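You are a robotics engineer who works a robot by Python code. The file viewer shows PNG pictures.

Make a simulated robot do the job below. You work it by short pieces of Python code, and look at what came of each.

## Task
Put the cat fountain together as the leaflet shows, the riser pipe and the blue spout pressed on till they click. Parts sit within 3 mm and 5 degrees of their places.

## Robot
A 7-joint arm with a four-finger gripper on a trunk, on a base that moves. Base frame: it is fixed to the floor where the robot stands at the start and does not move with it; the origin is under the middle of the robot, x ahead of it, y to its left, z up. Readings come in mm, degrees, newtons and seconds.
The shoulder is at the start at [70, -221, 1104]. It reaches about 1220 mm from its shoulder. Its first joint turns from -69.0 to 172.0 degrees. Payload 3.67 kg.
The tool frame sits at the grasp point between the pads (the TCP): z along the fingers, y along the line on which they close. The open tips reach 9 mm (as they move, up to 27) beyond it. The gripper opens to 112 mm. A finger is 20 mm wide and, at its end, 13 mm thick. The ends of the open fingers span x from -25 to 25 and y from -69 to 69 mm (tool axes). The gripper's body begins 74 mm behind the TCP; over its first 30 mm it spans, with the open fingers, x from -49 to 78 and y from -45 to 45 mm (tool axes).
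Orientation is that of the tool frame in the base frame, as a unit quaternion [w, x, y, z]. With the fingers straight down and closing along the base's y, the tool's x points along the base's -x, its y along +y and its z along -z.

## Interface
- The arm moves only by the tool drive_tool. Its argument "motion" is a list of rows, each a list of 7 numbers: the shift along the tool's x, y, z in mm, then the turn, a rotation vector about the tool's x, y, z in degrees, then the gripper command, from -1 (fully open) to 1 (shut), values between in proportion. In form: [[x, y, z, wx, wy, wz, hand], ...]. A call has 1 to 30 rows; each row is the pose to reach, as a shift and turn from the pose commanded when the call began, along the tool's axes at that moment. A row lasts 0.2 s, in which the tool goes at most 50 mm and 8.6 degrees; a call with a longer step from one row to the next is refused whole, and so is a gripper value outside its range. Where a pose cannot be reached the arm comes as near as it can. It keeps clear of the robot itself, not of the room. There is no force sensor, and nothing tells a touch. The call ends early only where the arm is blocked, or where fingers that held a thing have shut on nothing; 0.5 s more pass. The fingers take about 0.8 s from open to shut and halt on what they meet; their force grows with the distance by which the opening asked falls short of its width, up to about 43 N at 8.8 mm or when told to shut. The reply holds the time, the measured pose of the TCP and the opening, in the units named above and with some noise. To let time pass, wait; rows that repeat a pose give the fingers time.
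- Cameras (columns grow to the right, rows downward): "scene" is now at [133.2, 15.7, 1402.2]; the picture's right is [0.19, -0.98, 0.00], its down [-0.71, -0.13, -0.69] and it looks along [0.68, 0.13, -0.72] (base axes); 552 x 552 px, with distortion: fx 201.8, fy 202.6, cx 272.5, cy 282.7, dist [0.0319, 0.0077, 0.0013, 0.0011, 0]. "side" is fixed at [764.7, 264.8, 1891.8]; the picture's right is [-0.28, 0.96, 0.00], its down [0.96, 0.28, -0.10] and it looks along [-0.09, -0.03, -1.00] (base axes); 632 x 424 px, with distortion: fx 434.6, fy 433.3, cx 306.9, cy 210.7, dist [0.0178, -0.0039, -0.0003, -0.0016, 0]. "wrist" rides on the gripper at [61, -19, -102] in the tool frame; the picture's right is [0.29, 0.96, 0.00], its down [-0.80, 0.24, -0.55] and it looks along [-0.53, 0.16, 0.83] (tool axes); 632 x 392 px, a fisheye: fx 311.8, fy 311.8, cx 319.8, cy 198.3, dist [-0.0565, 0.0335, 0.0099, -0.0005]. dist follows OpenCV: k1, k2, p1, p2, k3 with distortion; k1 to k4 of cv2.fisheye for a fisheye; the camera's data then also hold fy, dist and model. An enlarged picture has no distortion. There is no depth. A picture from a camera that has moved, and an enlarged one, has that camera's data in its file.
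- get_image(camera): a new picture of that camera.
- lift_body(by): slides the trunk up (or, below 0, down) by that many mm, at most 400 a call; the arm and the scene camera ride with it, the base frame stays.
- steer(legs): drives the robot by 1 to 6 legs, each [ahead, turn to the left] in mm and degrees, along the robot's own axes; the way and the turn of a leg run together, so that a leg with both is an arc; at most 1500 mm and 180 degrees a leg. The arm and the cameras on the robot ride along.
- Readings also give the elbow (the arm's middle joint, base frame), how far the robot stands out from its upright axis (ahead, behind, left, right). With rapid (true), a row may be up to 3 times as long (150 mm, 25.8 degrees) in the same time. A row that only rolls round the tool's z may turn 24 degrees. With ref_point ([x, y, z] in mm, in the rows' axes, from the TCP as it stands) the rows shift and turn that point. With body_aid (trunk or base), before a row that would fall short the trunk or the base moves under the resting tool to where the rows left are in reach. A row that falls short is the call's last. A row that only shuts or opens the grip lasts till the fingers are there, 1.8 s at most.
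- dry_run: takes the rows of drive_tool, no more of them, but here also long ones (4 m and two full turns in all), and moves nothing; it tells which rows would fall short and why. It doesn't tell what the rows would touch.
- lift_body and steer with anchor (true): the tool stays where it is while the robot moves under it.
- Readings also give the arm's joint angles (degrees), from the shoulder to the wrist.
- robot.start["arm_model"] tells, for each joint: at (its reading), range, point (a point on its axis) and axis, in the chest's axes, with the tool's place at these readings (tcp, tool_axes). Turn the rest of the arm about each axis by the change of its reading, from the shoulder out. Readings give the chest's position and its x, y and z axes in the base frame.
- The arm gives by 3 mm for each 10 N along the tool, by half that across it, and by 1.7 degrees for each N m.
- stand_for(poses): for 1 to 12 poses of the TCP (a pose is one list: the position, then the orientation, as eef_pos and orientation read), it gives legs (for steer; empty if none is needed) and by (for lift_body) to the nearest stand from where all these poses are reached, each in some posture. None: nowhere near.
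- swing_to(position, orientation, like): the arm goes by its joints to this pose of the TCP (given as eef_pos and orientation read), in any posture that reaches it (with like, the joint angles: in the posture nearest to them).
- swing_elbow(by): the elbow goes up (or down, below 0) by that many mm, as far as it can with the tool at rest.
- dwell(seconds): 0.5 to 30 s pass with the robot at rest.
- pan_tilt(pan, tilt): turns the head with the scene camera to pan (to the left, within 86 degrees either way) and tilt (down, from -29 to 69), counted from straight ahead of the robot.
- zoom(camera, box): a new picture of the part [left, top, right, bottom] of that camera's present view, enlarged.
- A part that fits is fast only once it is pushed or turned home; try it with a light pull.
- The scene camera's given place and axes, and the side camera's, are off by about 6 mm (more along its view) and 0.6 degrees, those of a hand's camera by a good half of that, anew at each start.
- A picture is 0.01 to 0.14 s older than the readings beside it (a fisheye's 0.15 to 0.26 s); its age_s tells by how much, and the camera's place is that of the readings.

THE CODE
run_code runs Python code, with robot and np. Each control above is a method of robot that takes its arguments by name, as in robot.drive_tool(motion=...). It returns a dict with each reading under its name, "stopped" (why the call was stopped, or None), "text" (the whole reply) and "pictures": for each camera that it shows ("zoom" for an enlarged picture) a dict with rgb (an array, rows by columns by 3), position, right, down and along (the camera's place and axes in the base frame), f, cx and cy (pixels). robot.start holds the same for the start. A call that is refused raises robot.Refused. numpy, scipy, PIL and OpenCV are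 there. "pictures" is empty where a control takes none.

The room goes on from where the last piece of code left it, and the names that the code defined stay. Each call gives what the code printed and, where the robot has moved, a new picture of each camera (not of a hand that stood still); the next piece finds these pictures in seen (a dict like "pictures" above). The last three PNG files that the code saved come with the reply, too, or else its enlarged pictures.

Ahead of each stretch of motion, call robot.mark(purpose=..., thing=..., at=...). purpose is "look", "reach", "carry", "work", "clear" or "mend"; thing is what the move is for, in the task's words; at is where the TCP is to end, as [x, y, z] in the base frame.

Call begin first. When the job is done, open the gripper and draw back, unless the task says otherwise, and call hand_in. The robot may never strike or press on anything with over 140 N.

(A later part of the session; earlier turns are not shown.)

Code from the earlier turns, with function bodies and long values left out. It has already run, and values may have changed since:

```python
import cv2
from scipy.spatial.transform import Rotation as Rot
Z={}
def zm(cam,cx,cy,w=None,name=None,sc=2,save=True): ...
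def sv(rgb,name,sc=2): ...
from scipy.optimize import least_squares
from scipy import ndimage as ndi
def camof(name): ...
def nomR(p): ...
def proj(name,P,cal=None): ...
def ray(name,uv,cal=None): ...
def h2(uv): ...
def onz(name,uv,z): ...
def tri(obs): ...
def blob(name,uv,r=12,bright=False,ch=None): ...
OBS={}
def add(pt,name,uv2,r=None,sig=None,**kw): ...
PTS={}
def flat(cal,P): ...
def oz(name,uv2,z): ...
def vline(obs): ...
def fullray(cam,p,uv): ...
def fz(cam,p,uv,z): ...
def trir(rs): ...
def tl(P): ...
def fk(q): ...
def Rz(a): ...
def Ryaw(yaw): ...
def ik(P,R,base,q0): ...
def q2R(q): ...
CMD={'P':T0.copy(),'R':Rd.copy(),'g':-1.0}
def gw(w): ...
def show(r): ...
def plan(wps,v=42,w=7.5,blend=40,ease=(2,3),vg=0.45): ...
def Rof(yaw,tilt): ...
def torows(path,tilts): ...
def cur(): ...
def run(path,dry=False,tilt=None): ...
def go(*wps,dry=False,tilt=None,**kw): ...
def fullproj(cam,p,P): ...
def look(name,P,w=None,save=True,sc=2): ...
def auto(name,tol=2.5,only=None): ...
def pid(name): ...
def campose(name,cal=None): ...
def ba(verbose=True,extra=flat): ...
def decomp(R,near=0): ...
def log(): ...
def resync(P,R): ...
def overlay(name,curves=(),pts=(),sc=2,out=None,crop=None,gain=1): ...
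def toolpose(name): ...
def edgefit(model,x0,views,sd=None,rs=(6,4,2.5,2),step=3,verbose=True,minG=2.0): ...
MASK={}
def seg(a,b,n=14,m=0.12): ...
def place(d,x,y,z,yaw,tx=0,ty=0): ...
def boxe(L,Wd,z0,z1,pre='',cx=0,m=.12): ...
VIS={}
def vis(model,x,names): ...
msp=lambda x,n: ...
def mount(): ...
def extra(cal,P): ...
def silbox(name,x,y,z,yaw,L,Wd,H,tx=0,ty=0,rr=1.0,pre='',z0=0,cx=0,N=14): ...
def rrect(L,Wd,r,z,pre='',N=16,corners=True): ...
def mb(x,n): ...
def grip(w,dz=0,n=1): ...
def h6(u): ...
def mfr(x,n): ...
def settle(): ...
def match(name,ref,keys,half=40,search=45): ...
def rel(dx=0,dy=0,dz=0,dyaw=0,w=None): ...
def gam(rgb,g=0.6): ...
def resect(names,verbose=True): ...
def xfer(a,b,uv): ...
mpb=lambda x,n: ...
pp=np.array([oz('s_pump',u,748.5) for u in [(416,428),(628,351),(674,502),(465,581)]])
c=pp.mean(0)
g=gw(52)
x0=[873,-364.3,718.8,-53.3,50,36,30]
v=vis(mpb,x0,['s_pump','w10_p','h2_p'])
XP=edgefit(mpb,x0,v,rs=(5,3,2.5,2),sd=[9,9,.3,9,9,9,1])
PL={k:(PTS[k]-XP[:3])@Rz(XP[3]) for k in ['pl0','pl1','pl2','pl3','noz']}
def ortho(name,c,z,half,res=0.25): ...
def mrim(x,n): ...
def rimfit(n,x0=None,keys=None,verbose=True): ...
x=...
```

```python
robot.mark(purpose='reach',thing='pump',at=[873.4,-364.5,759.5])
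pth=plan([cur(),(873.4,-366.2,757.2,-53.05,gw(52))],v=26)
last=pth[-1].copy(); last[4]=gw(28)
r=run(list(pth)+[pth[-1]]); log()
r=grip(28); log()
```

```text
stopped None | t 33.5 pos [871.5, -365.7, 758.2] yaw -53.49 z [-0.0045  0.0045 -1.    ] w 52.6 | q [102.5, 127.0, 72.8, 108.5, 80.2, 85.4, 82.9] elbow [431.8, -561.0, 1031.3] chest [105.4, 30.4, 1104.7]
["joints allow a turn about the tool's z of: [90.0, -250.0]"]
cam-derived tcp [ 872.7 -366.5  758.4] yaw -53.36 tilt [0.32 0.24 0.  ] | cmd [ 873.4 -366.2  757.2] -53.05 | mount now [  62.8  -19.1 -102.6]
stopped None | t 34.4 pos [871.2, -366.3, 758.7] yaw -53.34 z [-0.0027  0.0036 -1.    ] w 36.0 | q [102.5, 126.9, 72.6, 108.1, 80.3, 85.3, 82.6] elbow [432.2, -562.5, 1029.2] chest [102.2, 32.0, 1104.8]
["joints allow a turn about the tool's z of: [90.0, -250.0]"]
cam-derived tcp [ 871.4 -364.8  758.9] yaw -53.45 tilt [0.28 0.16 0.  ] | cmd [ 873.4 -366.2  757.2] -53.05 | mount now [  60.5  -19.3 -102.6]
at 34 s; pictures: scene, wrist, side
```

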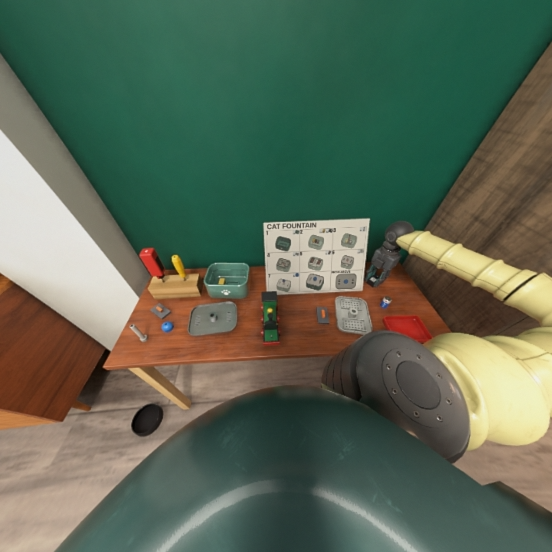

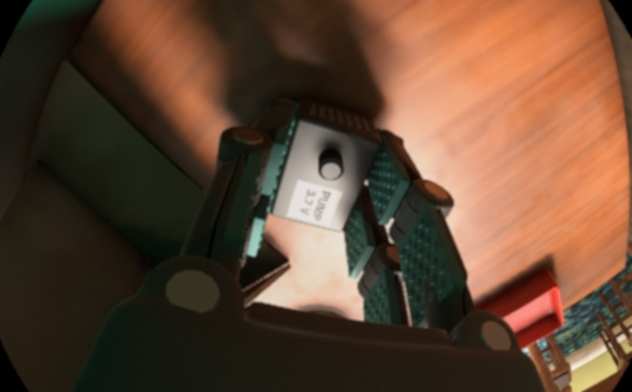

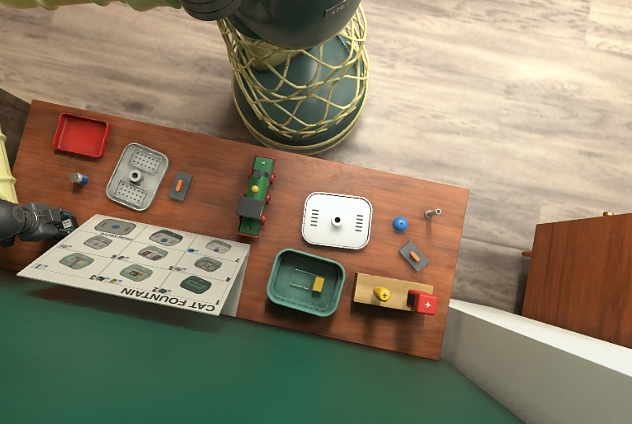

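```python
robot.mark(purpose='carry',thing='pump',at=[834.4,271.5,766])
g=CMD['g']
pth=plan([cur(),(868,-368,900,-50,g),(815,-280,912,-34,g),(812,140,905,68,g),(833.8,271,890,90.1,g),(833.8,271,783,90.1,g)],blend=[45,40,40,35],v=46,w=8.3,ease=(2,3))
print(len(pth))
r=run(pth); settle()
look('w11_l',[665,285,735],130,False); look('w11_s',[834.6,280,755],200,False); sv(gam(Z['w11_s']['rgb']),'w11_s')
overlay('w11_l',pts=list(PTS.values()),sc=1)
```

```text
25
stopped None | t 40.4 pos [834.2, 271.2, 782.4] yaw 90.00 z [-0.0099  0.0042 -0.9999] w 36.0 | q [90.0, 66.0, 78.3, 109.8, 86.4, 78.7, 0.7] elbow [804.5, -201.8, 1099.5] chest [94.0, 39.8, 1107.2]
["joints allow a turn about the tool's z of: [170.0, -170.0]"]
stopped None | t 40.9 pos [833.9, 270.9, 782.6] yaw 90.00 z [-0.0099  0.0042 -0.9999] w 36.0 | q [90.0, 66.0, 78.3, 109.9, 86.4, 78.7, 0.7] elbow [804.5, -201.8, 1099.5] chest [94.0, 39.8, 1107.2]
cam-derived tcp [833.4 270.4 784.1] yaw 89.93 tilt [0.27 0.5  0.  ] | cmd [833.8 271.  783. ] 90.10 | mount now [  60.9  -19.  -103.9]
at 41 s; pictures: scene, wrist, side, w11_s.png, o_w11_l.png
```

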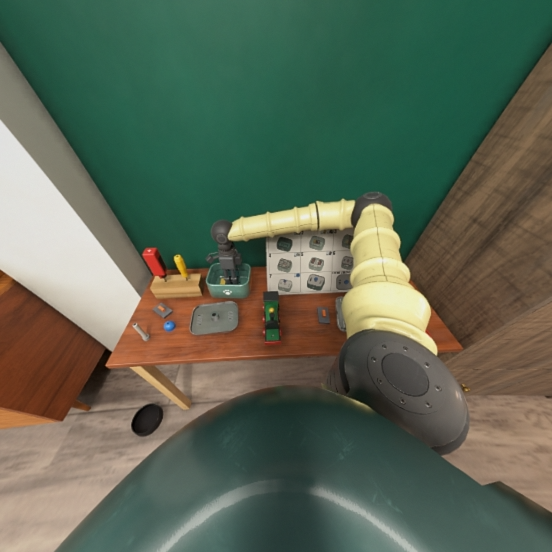

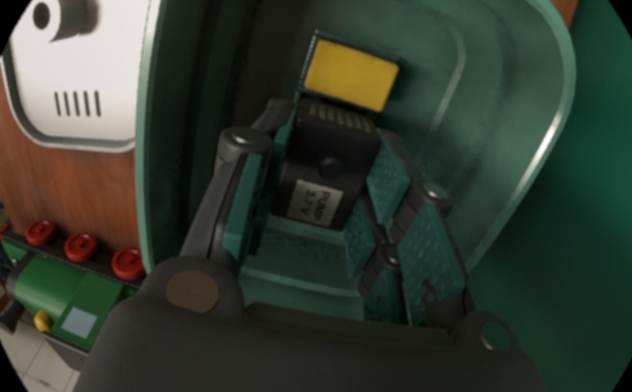

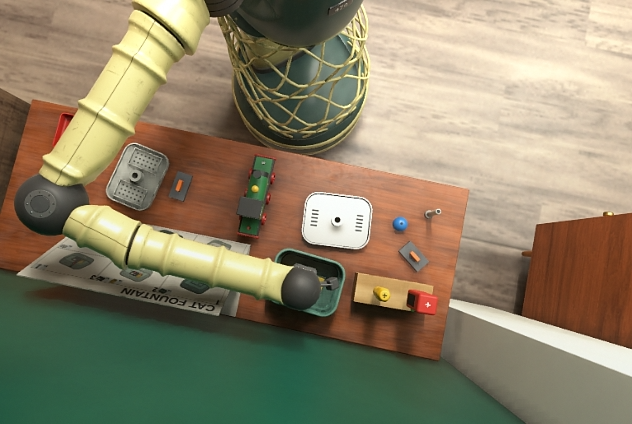

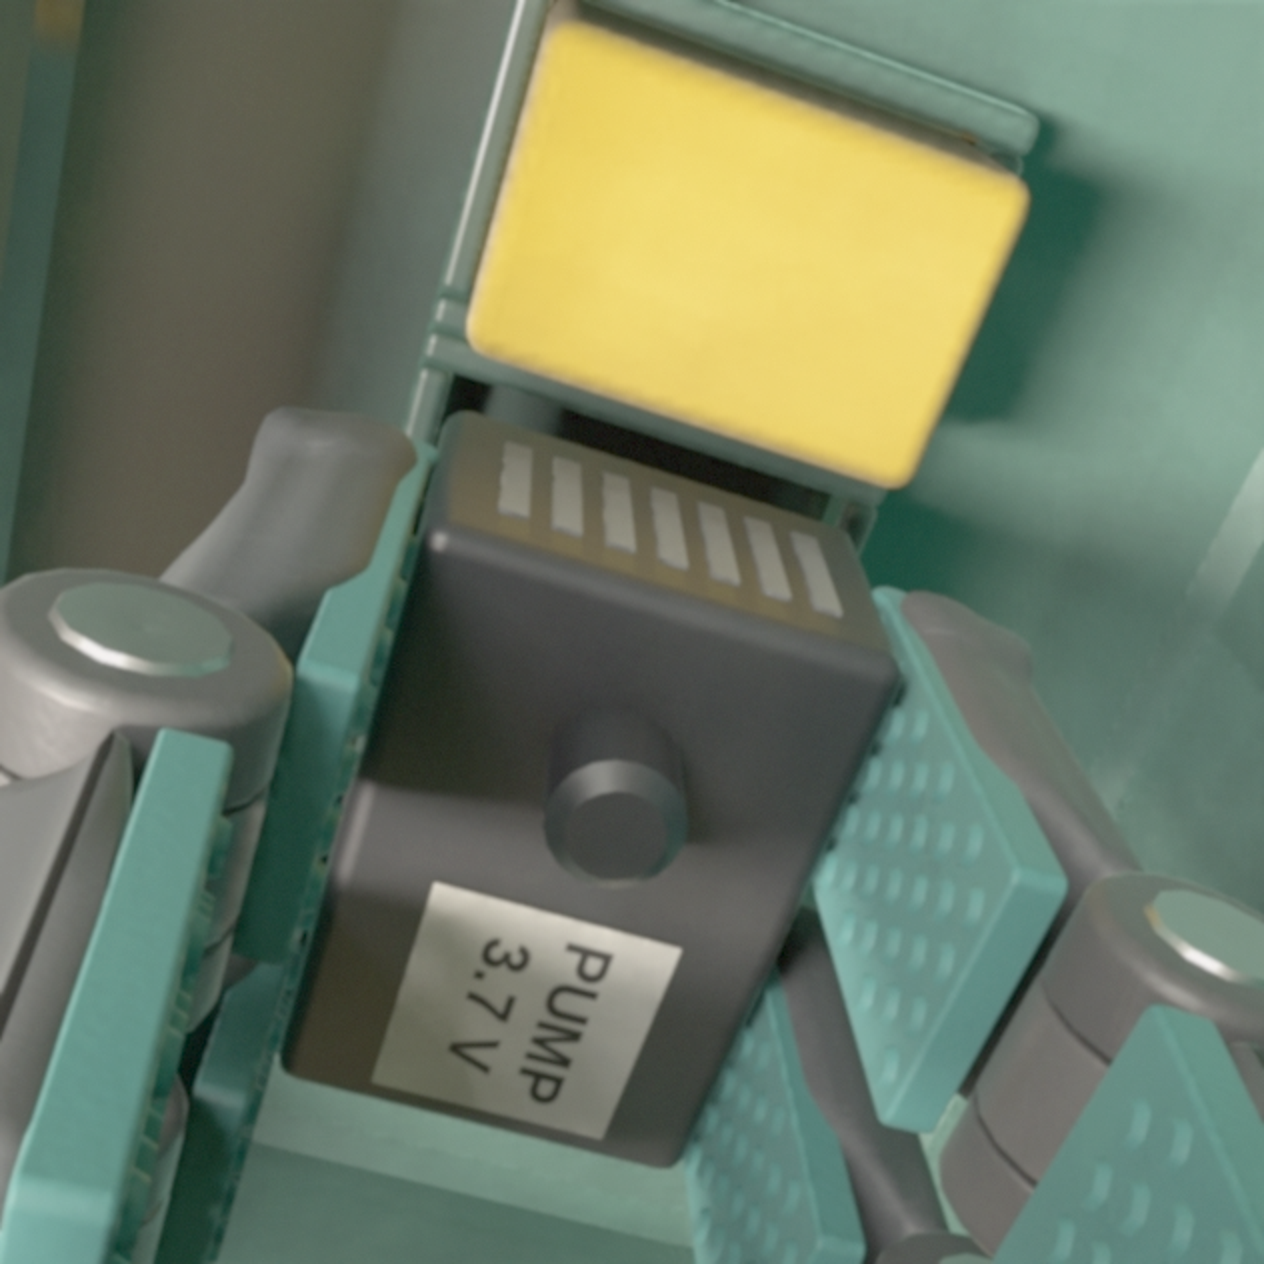

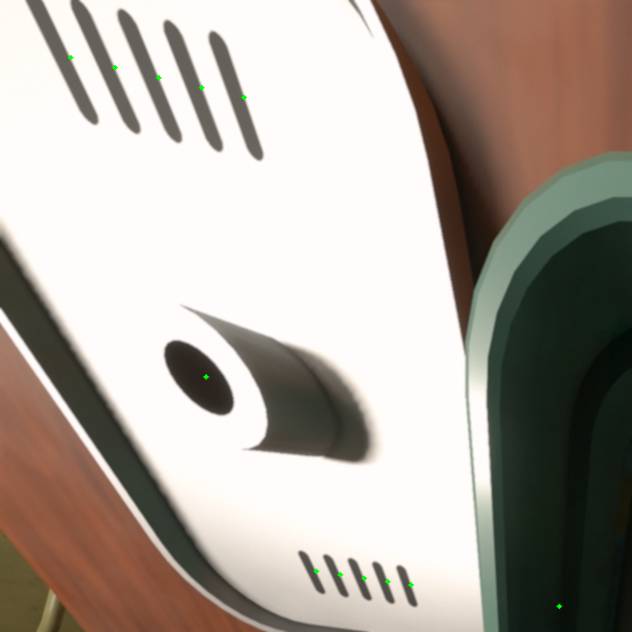

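```python
def orthoblob(k,name,half=13,res=0.1,bright=False,sig=.5,seed=2.0):
    P=PTS[k]; g=ortho(name,P,P[2],half,res).astype(float).mean(2)
    if bright: g=255-g
    n=g.shape[0]; c=n//2; r=int(seed/res); sub=cv2.GaussianBlur(g,(0,0),4)[c-r:c+r,c-r:c+r]; i,j=np.unravel_index(sub.argmin(),sub.shape); lo=sub.min(); hi=np.percentile(g,75)
    lab,_=ndi.label(g<(lo+hi)/2); m=lab==lab[c-r+i,c-r+j]
    if m[0].any() or m[-1].any() or m[:,0].any() or m[:,-1].any() or (g[m]==0).any(): print('fail',k); return
    a,b=ndi.center_of_mass(m); X=np.array([P[0]-half+a*res,P[1]-half+b*res,P[2]]); OBS[k][name]=(proj(name,X),sig); return (X-P)[:2].round(1)
print([orthoblob(k,'w11_l') for k in ['lidhole','lidL2','lidL3','lidL4']+[f'lidR{i}' for i in range(5)]])
add('frB','w11_s',(1043,118),sig=1.5)
PTS['frM']=np.array([813.1,299.7,734.3]); add('frM','w11_s',(427,331),sig=2.0)
resect(['w11_l','w11_s'])
def pnp(name,pts,x0,sd,sig=0.7):
    x0=np.array(x0,float); A=np.array([a for a,b in pts]); U=h2([b for a,b in pts])
    def f(x):
        R=Rot.from_rotvec(np.radians([x[4],x[5],0])).as_matrix()@Rz(x[3]); return np.r_[(x-x0)/sd,((proj(name,A@R.T+x[:3])-U)/sig).ravel()]
    s=least_squares(f,x0); print('pnp',s.x.round(2),'res',(s.fun[6:]*sig).round(1)); return s.x
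P,R=toolpose('w11_s'); y,t=decomp(R,90); print(y,t)
x=pnp('w11_s',[((-1.9,-10.1,30),(683,948)),((-22.1,-10.1,30),(602,1139)),((-22.1,10.1,30),(371,1082)),((-1.9,10.1,30),(434,882)),((11,0,39.5),(614,833))],[P[0],P[1],P[2]-40,y,t[0],t[1]],[5,5,1,3,.4,.4])
mp2=lambda x,n: silbox(n,x[0],x[1],x[2],x[3],49.8,35.9,30,x[4],x[5],rr=1.5)
XF=np.array([834.4,282.5,726.5,90.15,8,3,40,-38.0,17.3,45.9])
m=mfr(XF,'w11_s'); mm=mp2(x,'w11_s'); overlay('w11_s',[{k:m[k] for k in m if VIS[('w11_s',k)]},{k:mm[k] for k in mm if VIS[('w11_s',k)]}],gain=1.7)
```

```text
[array([-2. , -1.2]), array([-2. , -0.9]), array([-1.9, -0.8]), array([-1.8, -0.8]), array([-2.1, -1.6]), array([-2. , -1.6]), array([-2. , -1.6]), array([-1.8, -1.6]), array([-1.8, -1.6])]
w11 [ 0.92  0.74 -0.73  0.08 -0.05 -0.05] cost 3.0 tcp [834.38 271.28 783.26]
89.88404857137968 [0.34853319 0.45047851 0.        ]
pnp [834.18 271.5  743.    90.14   0.38   0.4 ] res [-0.4 -0.2  0.2  0.2  0.1  0.2 -0.1 -0.5  0.2  0.3]
at 41 s; pictures: o_w11_s.png
```

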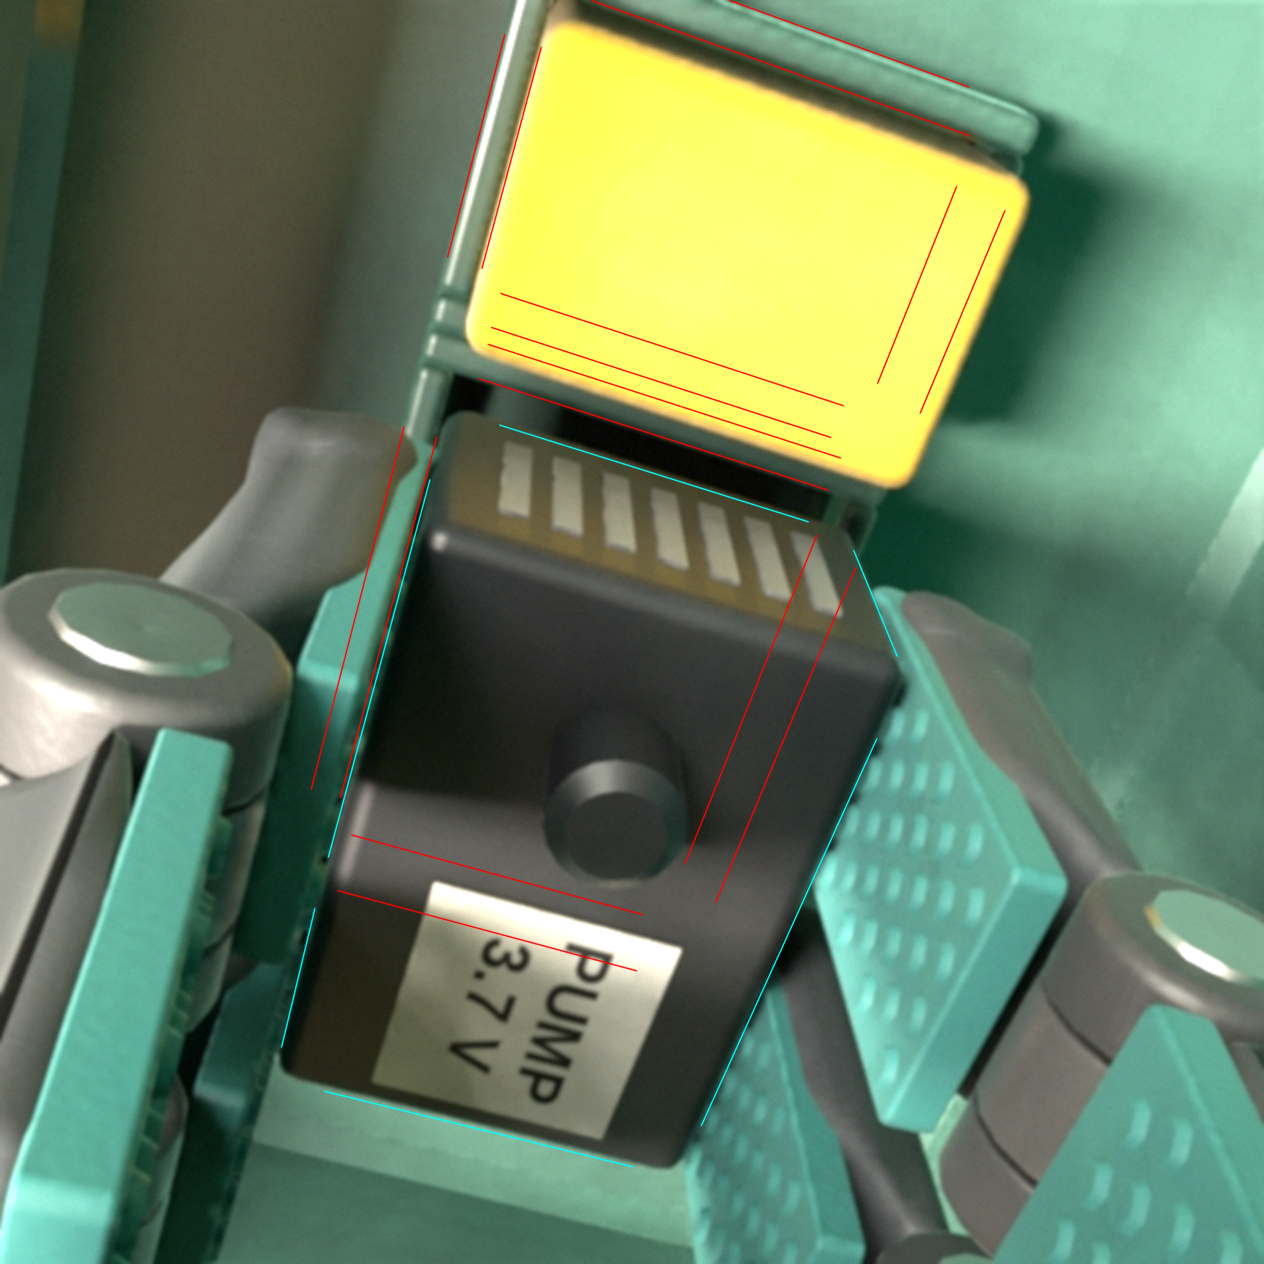

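```python
r=run([rel(.3,0,-3),rel(.3,0,-7),rel(.3,0,-11),rel(.3,0,-14.5),rel(.3,0,-16.5),rel(.3,0,-17.2)]); log()
look('w12_s',[834.6,285,750],200,False); sv(gam(Z['w12_s']['rgb']),'w12_s')
```

```text
stopped None | t 42.3 pos [835.3, 270.4, 766.4] yaw 90.00 z [-0.0099  0.0042 -0.9999] w 36.0 | q [89.2, 65.7, 77.4, 109.4, 85.7, 77.3, 0.7] elbow [803.5, -198.0, 1094.4] chest [93.8, 39.7, 1107.1]
["joints allow a turn about the tool's z of: [170.0, -170.0]"]
cam-derived tcp [835.9 269.8 767.5] yaw 89.92 tilt [0.21 0.51 0.  ] | cmd [834.1 271.  765.8] 90.10 | mount now [  60.9  -17.9 -103.5]
at 42 s; pictures: scene, wrist, side, w12_s.png
```

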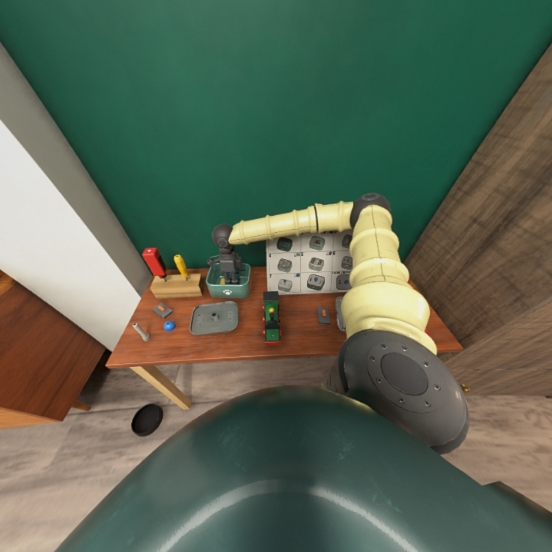

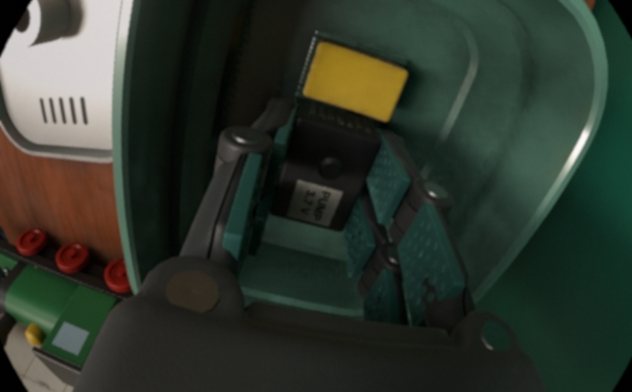

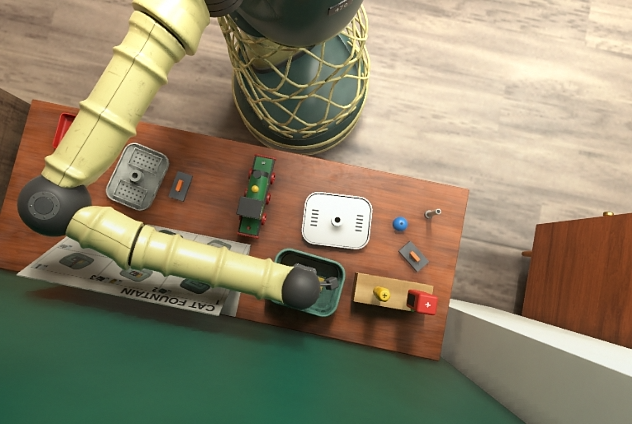

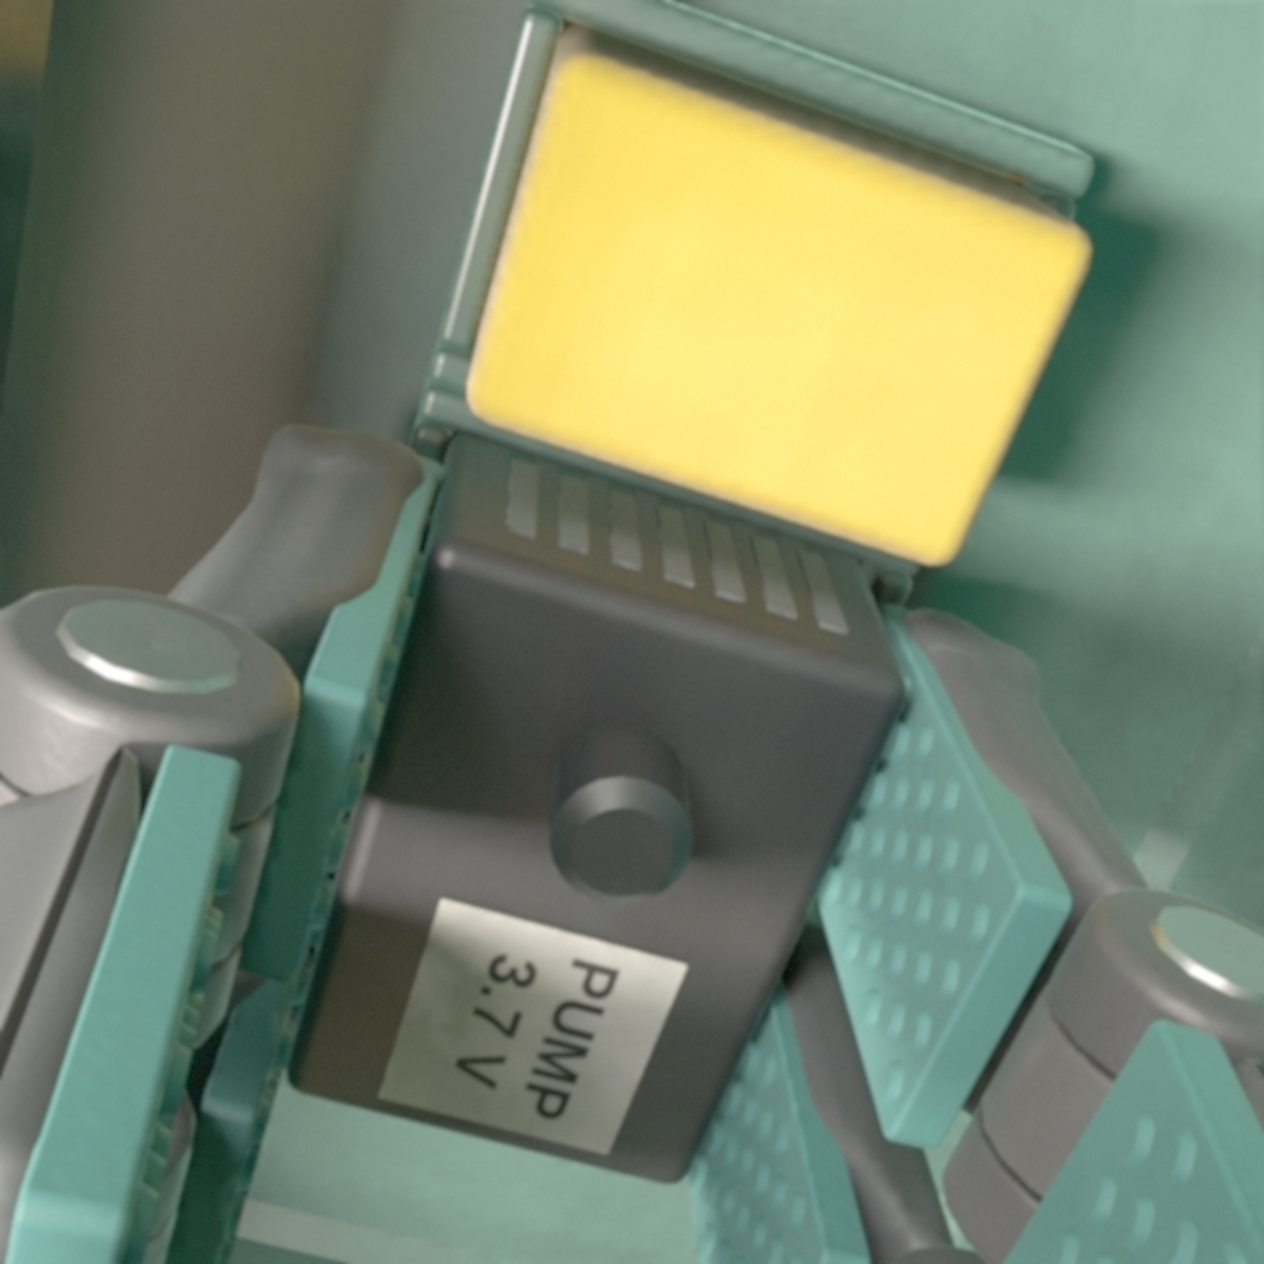

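```python
robot.mark(purpose='clear',thing='pump',at=[834,271,860])
r=grip(47); g=gw(47)
robot.mark(purpose='reach',thing='riser pipe',at=[575,549,806])
c=PTS['riser']; print(c)
r=go((832,272,872,90.1,g),(c[0],c[1],890,90.1,gw(38)),(c[0],c[1],850,90.1,gw(38)),blend=[35,30],v=42); settle()
look('w13_r',[c[0],c[1],780],130); look('h3_r',[c[0],c[1],790]); zm('side',306,283,None,'s_b13'); look('w13_l',[640,440,730],130,False); auto('w13_l',4)
```

```text
stopped None | t 43.2 pos [834.6, 271.7, 766.0] yaw 90.00 z [-0.0014  0.0071 -1.    ] w 46.9 | q [89.2, 65.7, 77.3, 109.6, 85.2, 77.2, 1.0] elbow [803.5, -198.0, 1094.4] chest [93.9, 39.9, 1107.2]
["joints allow a turn about the tool's z of: [170.0, -170.0]"]
[574.74978718 549.32024385 810.996682  ]
stopped None | t 46.6 pos [574.3, 549.8, 846.8] yaw 89.92 z [-0.0057 -0.0028 -1.    ] w 38.1 | q [93.5, 29.7, 81.7, 104.5, 91.5, 82.8, 31.1] elbow [790.3, 125.7, 1126.8] chest [94.9, 40.8, 1104.3]
["joints allow a turn about the tool's z of: [140.0, -200.0]"]
stopped None | t 47.1 pos [574.5, 549.6, 847.2] yaw 89.92 z [-0.0057 -0.0028 -1.    ] w 38.1 | q [93.5, 29.8, 81.8, 104.5, 91.5, 82.8, 31.1] elbow [790.1, 127.0, 1130.5] chest [94.9, 40.7, 1104.3]
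cam-derived tcp [575.5 550.2 848.2] yaw 89.92 tilt [-0.01  0.24  0.  ] | cmd [574.7 549.3 850. ] 90.10 | mount now [  61.8  -17.7 -103.6]
w13_l {'lidL0': 0.45, 'lidL1': 0.46, 'lidL2': 0.42, 'lidL3': 0.42, 'lidL4': 0.62}
at 47 s; pictures: scene, wrist, side, w13_r.png, h3_r.png, s_b13.png
```

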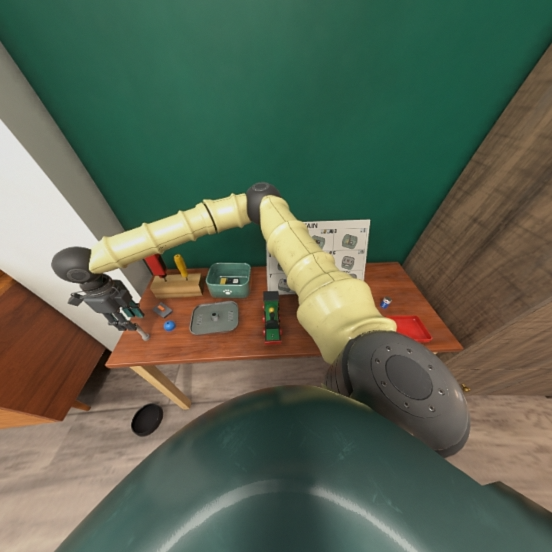

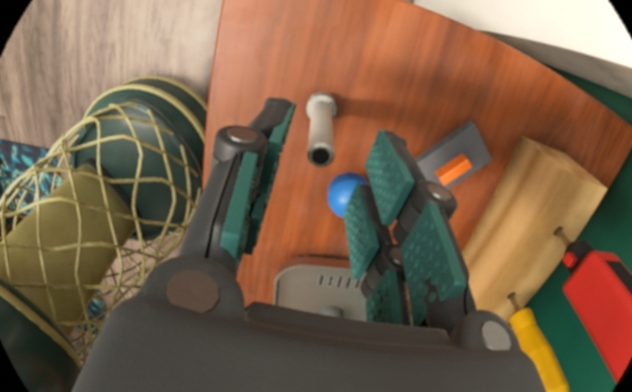

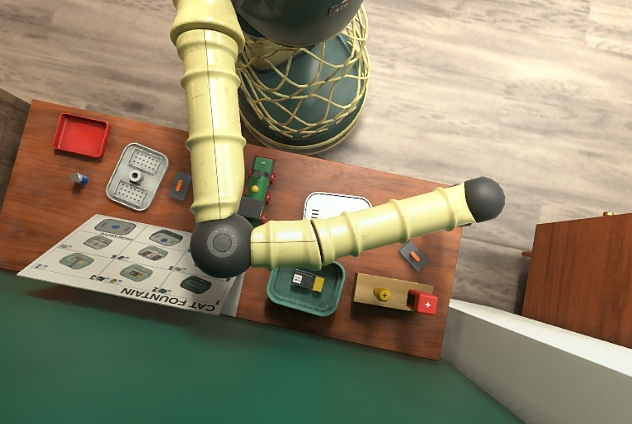

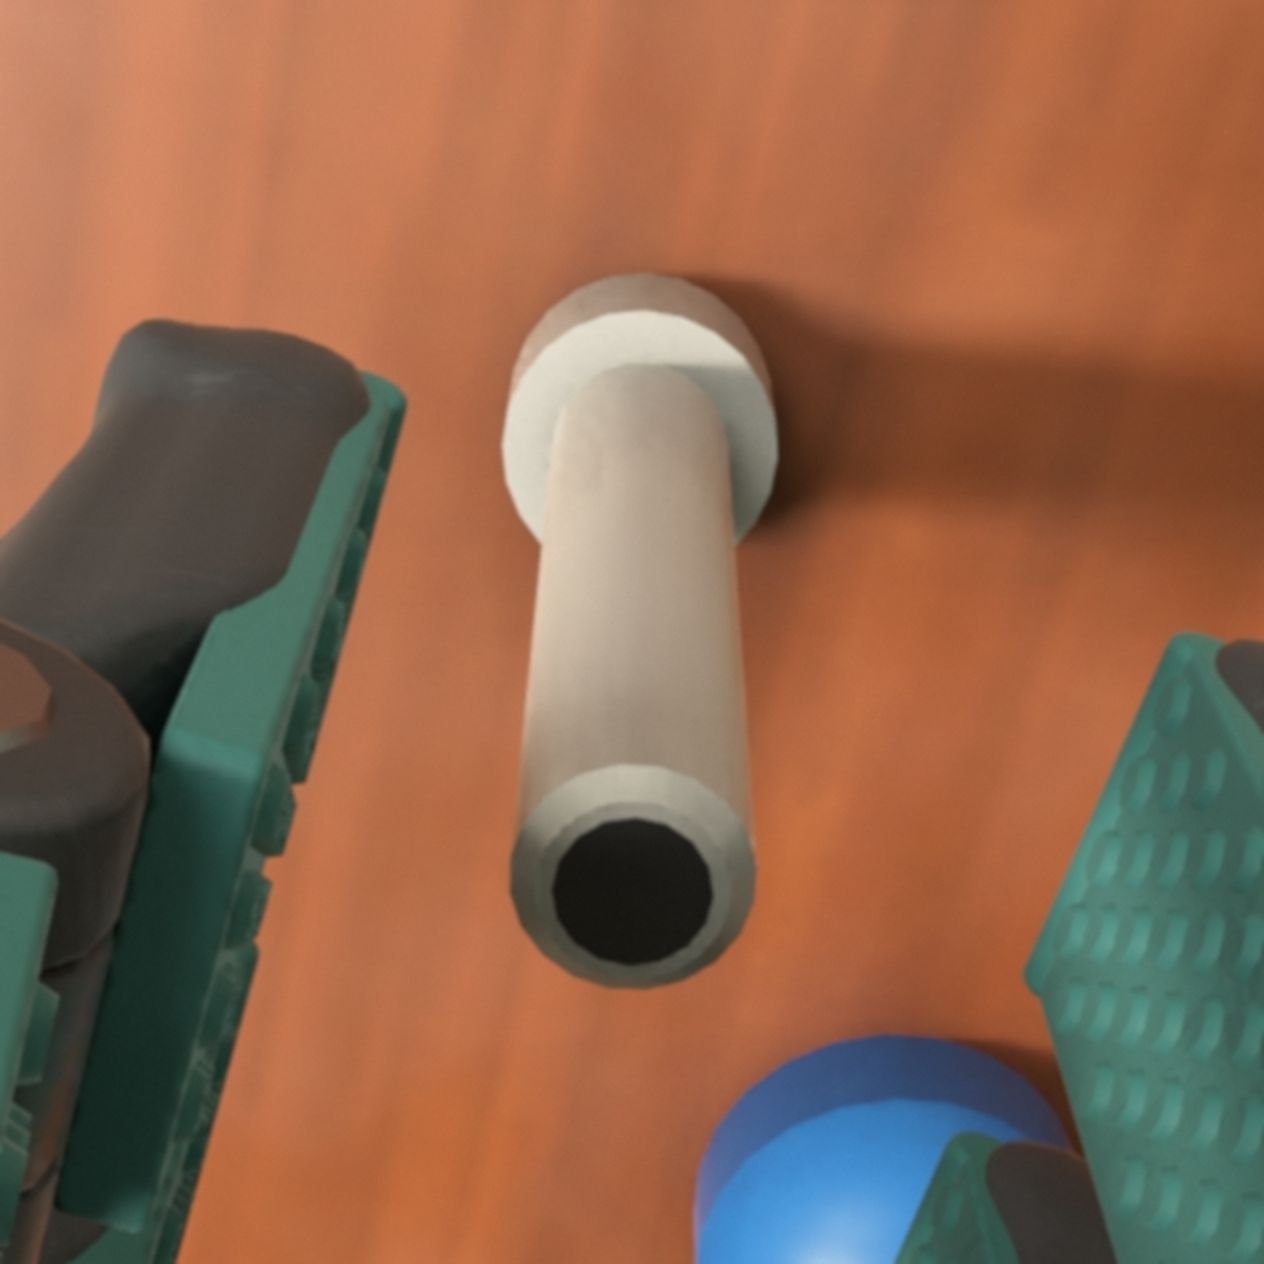

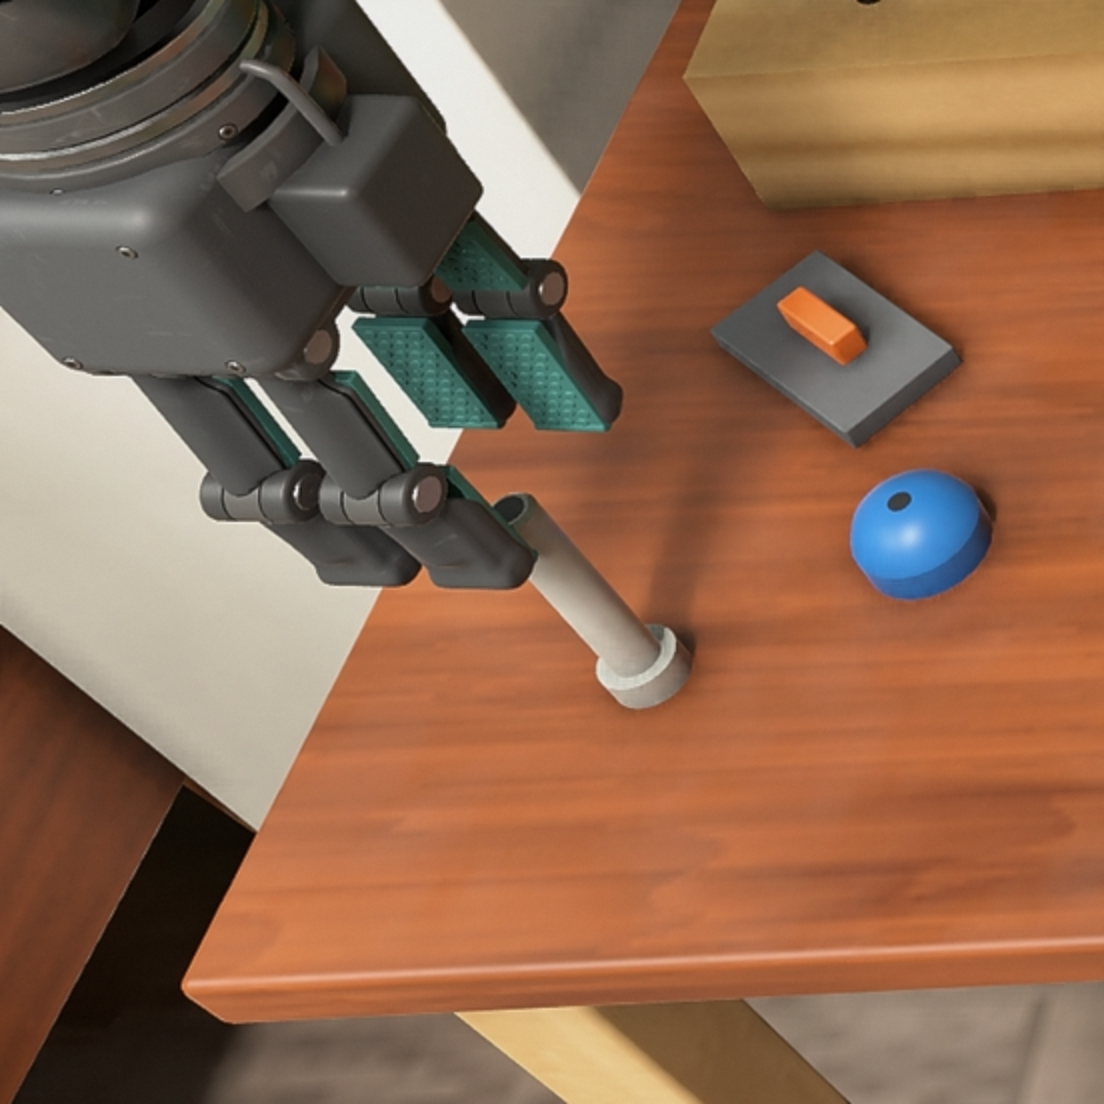

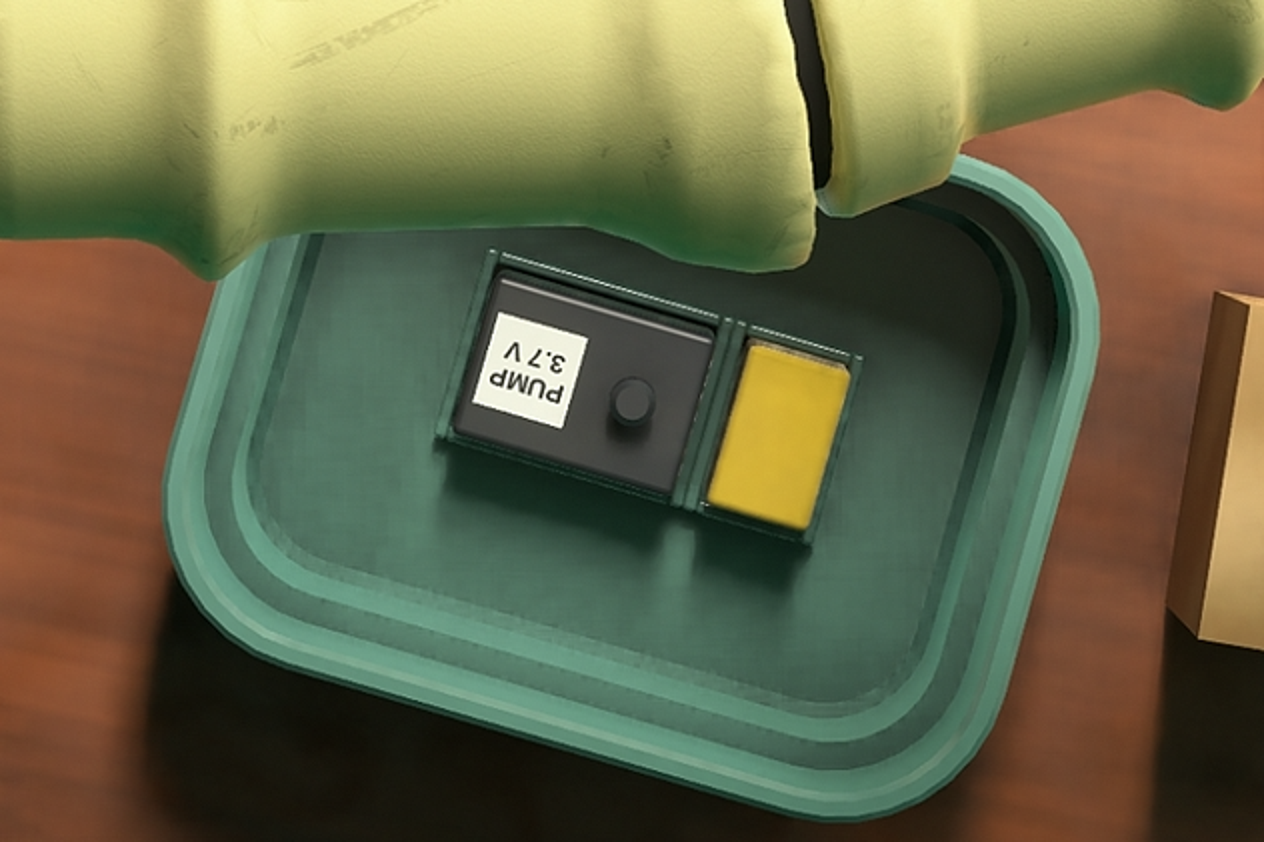

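```python
add('riser','w13_r',(632,891),55,sig=.8); auto('h3_r',only=['spout'])
del OBS['frM']
ba(False,extra); P,R=toolpose('w13_r'); print(P,decomp(R,90),PTS['riser'])
def circ(r,z,a0=0,a1=360,N=24): t=np.radians(np.linspace(a0,a1,N)); return np.stack([r*np.cos(t),r*np.sin(t),0*t+z],1)
def cyl(n,O,R,r,z0,z1,pre):
    c=(campose(n)[0]-O)@R; a=np.degrees(np.arctan2(c[1],c[0])); h=np.degrees(np.arccos(min(r/np.hypot(*c[:2]),.99)))
    d={pre+'tn':circ(r,z1,a-h,a+h,14),pre+'tf':circ(r,z1,a+h,a+360-h,14),pre+'bn':circ(r,z0,a-h,a+h,14)}
    for s,k in((1,'L'),(-1,'R')):
        p=circ(r,0,a+s*h,a+s*h,1)[0]; d[pre+k]=seg(p+[0,0,z0],p+[0,0,z1],16,.05)
    return {k:v@R.T+O for k,v in d.items()}
def Rt(tx,ty,yaw=0): return Rot.from_rotvec(np.radians([tx,ty,0])).as_matrix()@Rz(yaw)
def mri(x,n):
    O=np.array(x[:3]); R=Rt(x[3],x[4]); d=cyl(n,O,R,x[5],0,x[6],'c'); d.update(cyl(n,O,R,x[7],x[6]+15,x[8],'p')); return d
XR=edgefit(mri,[574.7,549.3,719,0,0,11,13,7,89.5],{'w13_r':['ctn','cbn','pL','pR','ptf'],'h3_r':['ctn','cbn','pL','pR'],'w0_small':['ctn','cbn','pL','pR','ptf','ptn'],'s_small':['ptf','pL','pR']},sd=[5,5,2,0,0,3,3,3,3],rs=(6,4,2.5,2))
MASK['s_b13']=[[(0,0),(1264,0),(1264,140),(970,170),(830,290),(0,300)]]
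print('nozzle',oz('s_b13',(632,403),766), [oz('s_b13',u,756.5).round(1) for u in [(498,311),(589,337),(563,429),(472,403)]])
overlay('w13_r',[mri(XR,'w13_r')],sc=1)
```

```text
h3_r {'spout': 0.13}
cost 34.0
side [-0.39 -1.52  6.67 -0.13  0.02  0.05] sd [1.21 1.6  1.88 0.08 0.06 0.08]
scene [-2.4   1.17  2.77 -0.2   0.19  0.02] sd [1.2  1.32 1.46 0.07 0.08 0.07]
wrist [-1.01 -1.82 -1.96  0.13  0.06 -0.76] sd [0.41 0.44 1.25 0.06 0.07 0.09]
h [-0.02  0.07  0.06  0.01 -0.    0.  ]
h1 [-0.03 -0.   -0.02 -0.    0.    0.  ]
h2 [ 0.05 -0.04 -0.04 -0.   -0.   -0.01]
h3 [-0.02 -0.01 -0.02 -0.    0.    0.  ]
w0 [-0.19 -0.64  0.47 -0.06  0.07  0.01]
w1 [ 0.14  0.67 -0.11  0.07 -0.01  0.06]
w10 [-0.23 -0.09  0.19 -0.02  0.04  0.09]
w11 [ 0.72  0.6  -0.67  0.08 -0.06 -0.03]
w13 [-0.22  0.4   0.47 -0.06  0.11  0.02]
w2 [-1.03  0.06 -0.52 -0.04 -0.   -0.11]
w3 [ 0.15 -0.32  1.45  0.06 -0.04  0.02]
w6 [-0.14 -0.04  5.65 -0.01  0.02 -0.03]
w7 [-0.33 -0.53 -0.25 -0.01  0.   -0.02]
w8 [ 0.42 -0.24  0.34 -0.04  0.01 -0.01]
lidL4 [669.2 379.3 729.5] sd [0.5 0.5 1.2] {'s_lid': 0.1, 'h_basin': 0.1, 'w0_lid': 0.2, 'h1_lid': 0.1, 'w1_b': 0.2, 'w2_a': 0.0, 'h1_g6': 0.0, 'w11_l': 0.3, 'w13_l': 1.5}
[575.07415675 550.49483856 848.7380725 ] (np.float64(89.93545435129667), array([-0.07683281,  0.35493547,  0.        ])) [574.6575685  549.04541696 811.23246125]
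fit [574.58 549.08 719.05   0.     0.    10.91  11.51   7.01  90.52]
   w13_r {'ctn': (13, 0.2), 'cbn': (14, 0.5), 'pL': (15, -0.1), 'pR': (15, 0.1), 'ptf': (14, 0.2)}
   h3_r {'ctn': (13, -0.1), 'cbn': (13, -0.1), 'pL': (16, 0.4), 'pR': (10, 0.0)}
   w0_small {'ctn': (14, -0.3), 'cbn': (14, -0.1), 'pL': (15, -0.1), 'pR': (16, 0.1), 'ptf': (11, -0.3), 'ptn': (13, 0.1)}
   s_small {'ptf': (14, 0.0), 'pL': (15, 0.3), 'pR': (15, -0.0)}
nozzle [834.79508994 282.68396633 766.        ] [array([824.6, 249.5, 756.5]), array([824.5, 270. , 756.5]), array([844.9, 270.1, 756.5]), array([845. , 249.7, 756.5])]
at 47 s; pictures: o_w13_r.png
```

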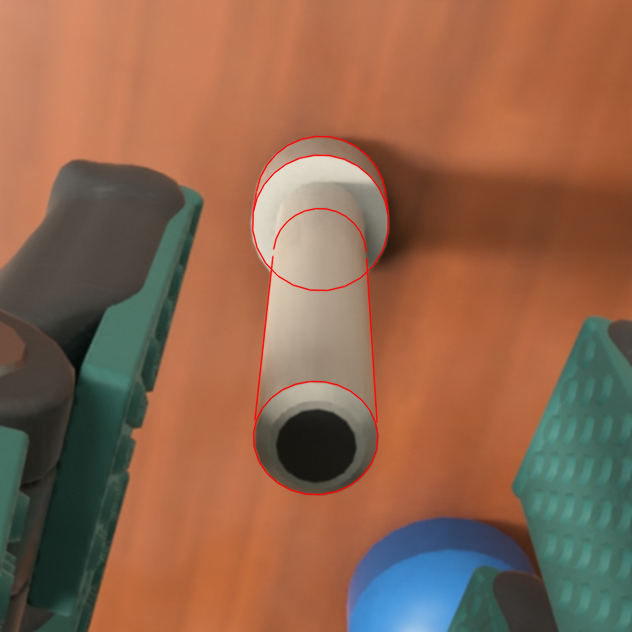

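```python
del OBS['lidL4']['w13_l']
robot.mark(purpose='reach',thing='riser pipe',at=[574.6,549,807])
r=run([rel(-.3,-1,-7,.1,34),rel(-.45,-1.35,-20,.1,28),rel(-.45,-1.35,-33,.1,24),rel(-.45,-1.35,-40,.1,24),rel(-.45,-1.35,-42,.1,24)],tilt=[0,-.35,0]); log()
r=run([rel(w=14),rel(w=6),rel(w=0),rel(w=0)]); log()
look('w14_r',[574.6,549,770],170); look('h3_r14',[574.6,549,790])
```

```text
stopped None | t 48.4 pos [575.8, 549.4, 807.7] yaw 90.32 z [ 0.0085 -0.0028 -1.    ] w 23.5 | q [90.6, 29.4, 80.3, 104.1, 87.9, 81.1, 31.2] elbow [788.6, 127.4, 1104.9] chest [93.8, 41.1, 1108.0]
["joints allow a turn about the tool's z of: [140.0, -200.0]"]
cam-derived tcp [576.5 549.  807.4] yaw 90.31 tilt [-0.2  -0.42 -0.  ] | cmd [574.3 548.  808. ] 90.20 | mount now [  61.1  -17.7 -102. ]
stopped None | t 54.6 pos [575.4, 549.3, 807.4] yaw 90.32 z [ 0.0085 -0.0028 -1.    ] w 8.8 | q [90.5, 29.4, 80.3, 104.2, 87.9, 81.1, 31.2] elbow [789.9, 124.2, 1107.7] chest [93.7, 41.1, 1108.0]
["joints allow a turn about the tool's z of: [140.0, -200.0]"]
cam-derived tcp [576.1 548.9 807.2] yaw 90.30 tilt [-0.16 -0.38 -0.  ] | cmd [574.3 548.  808. ] 90.20 | mount now [  61.   -17.6 -102.2]
at 55 s; pictures: scene, wrist, side, w14_r.png, h3_r14.png
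```

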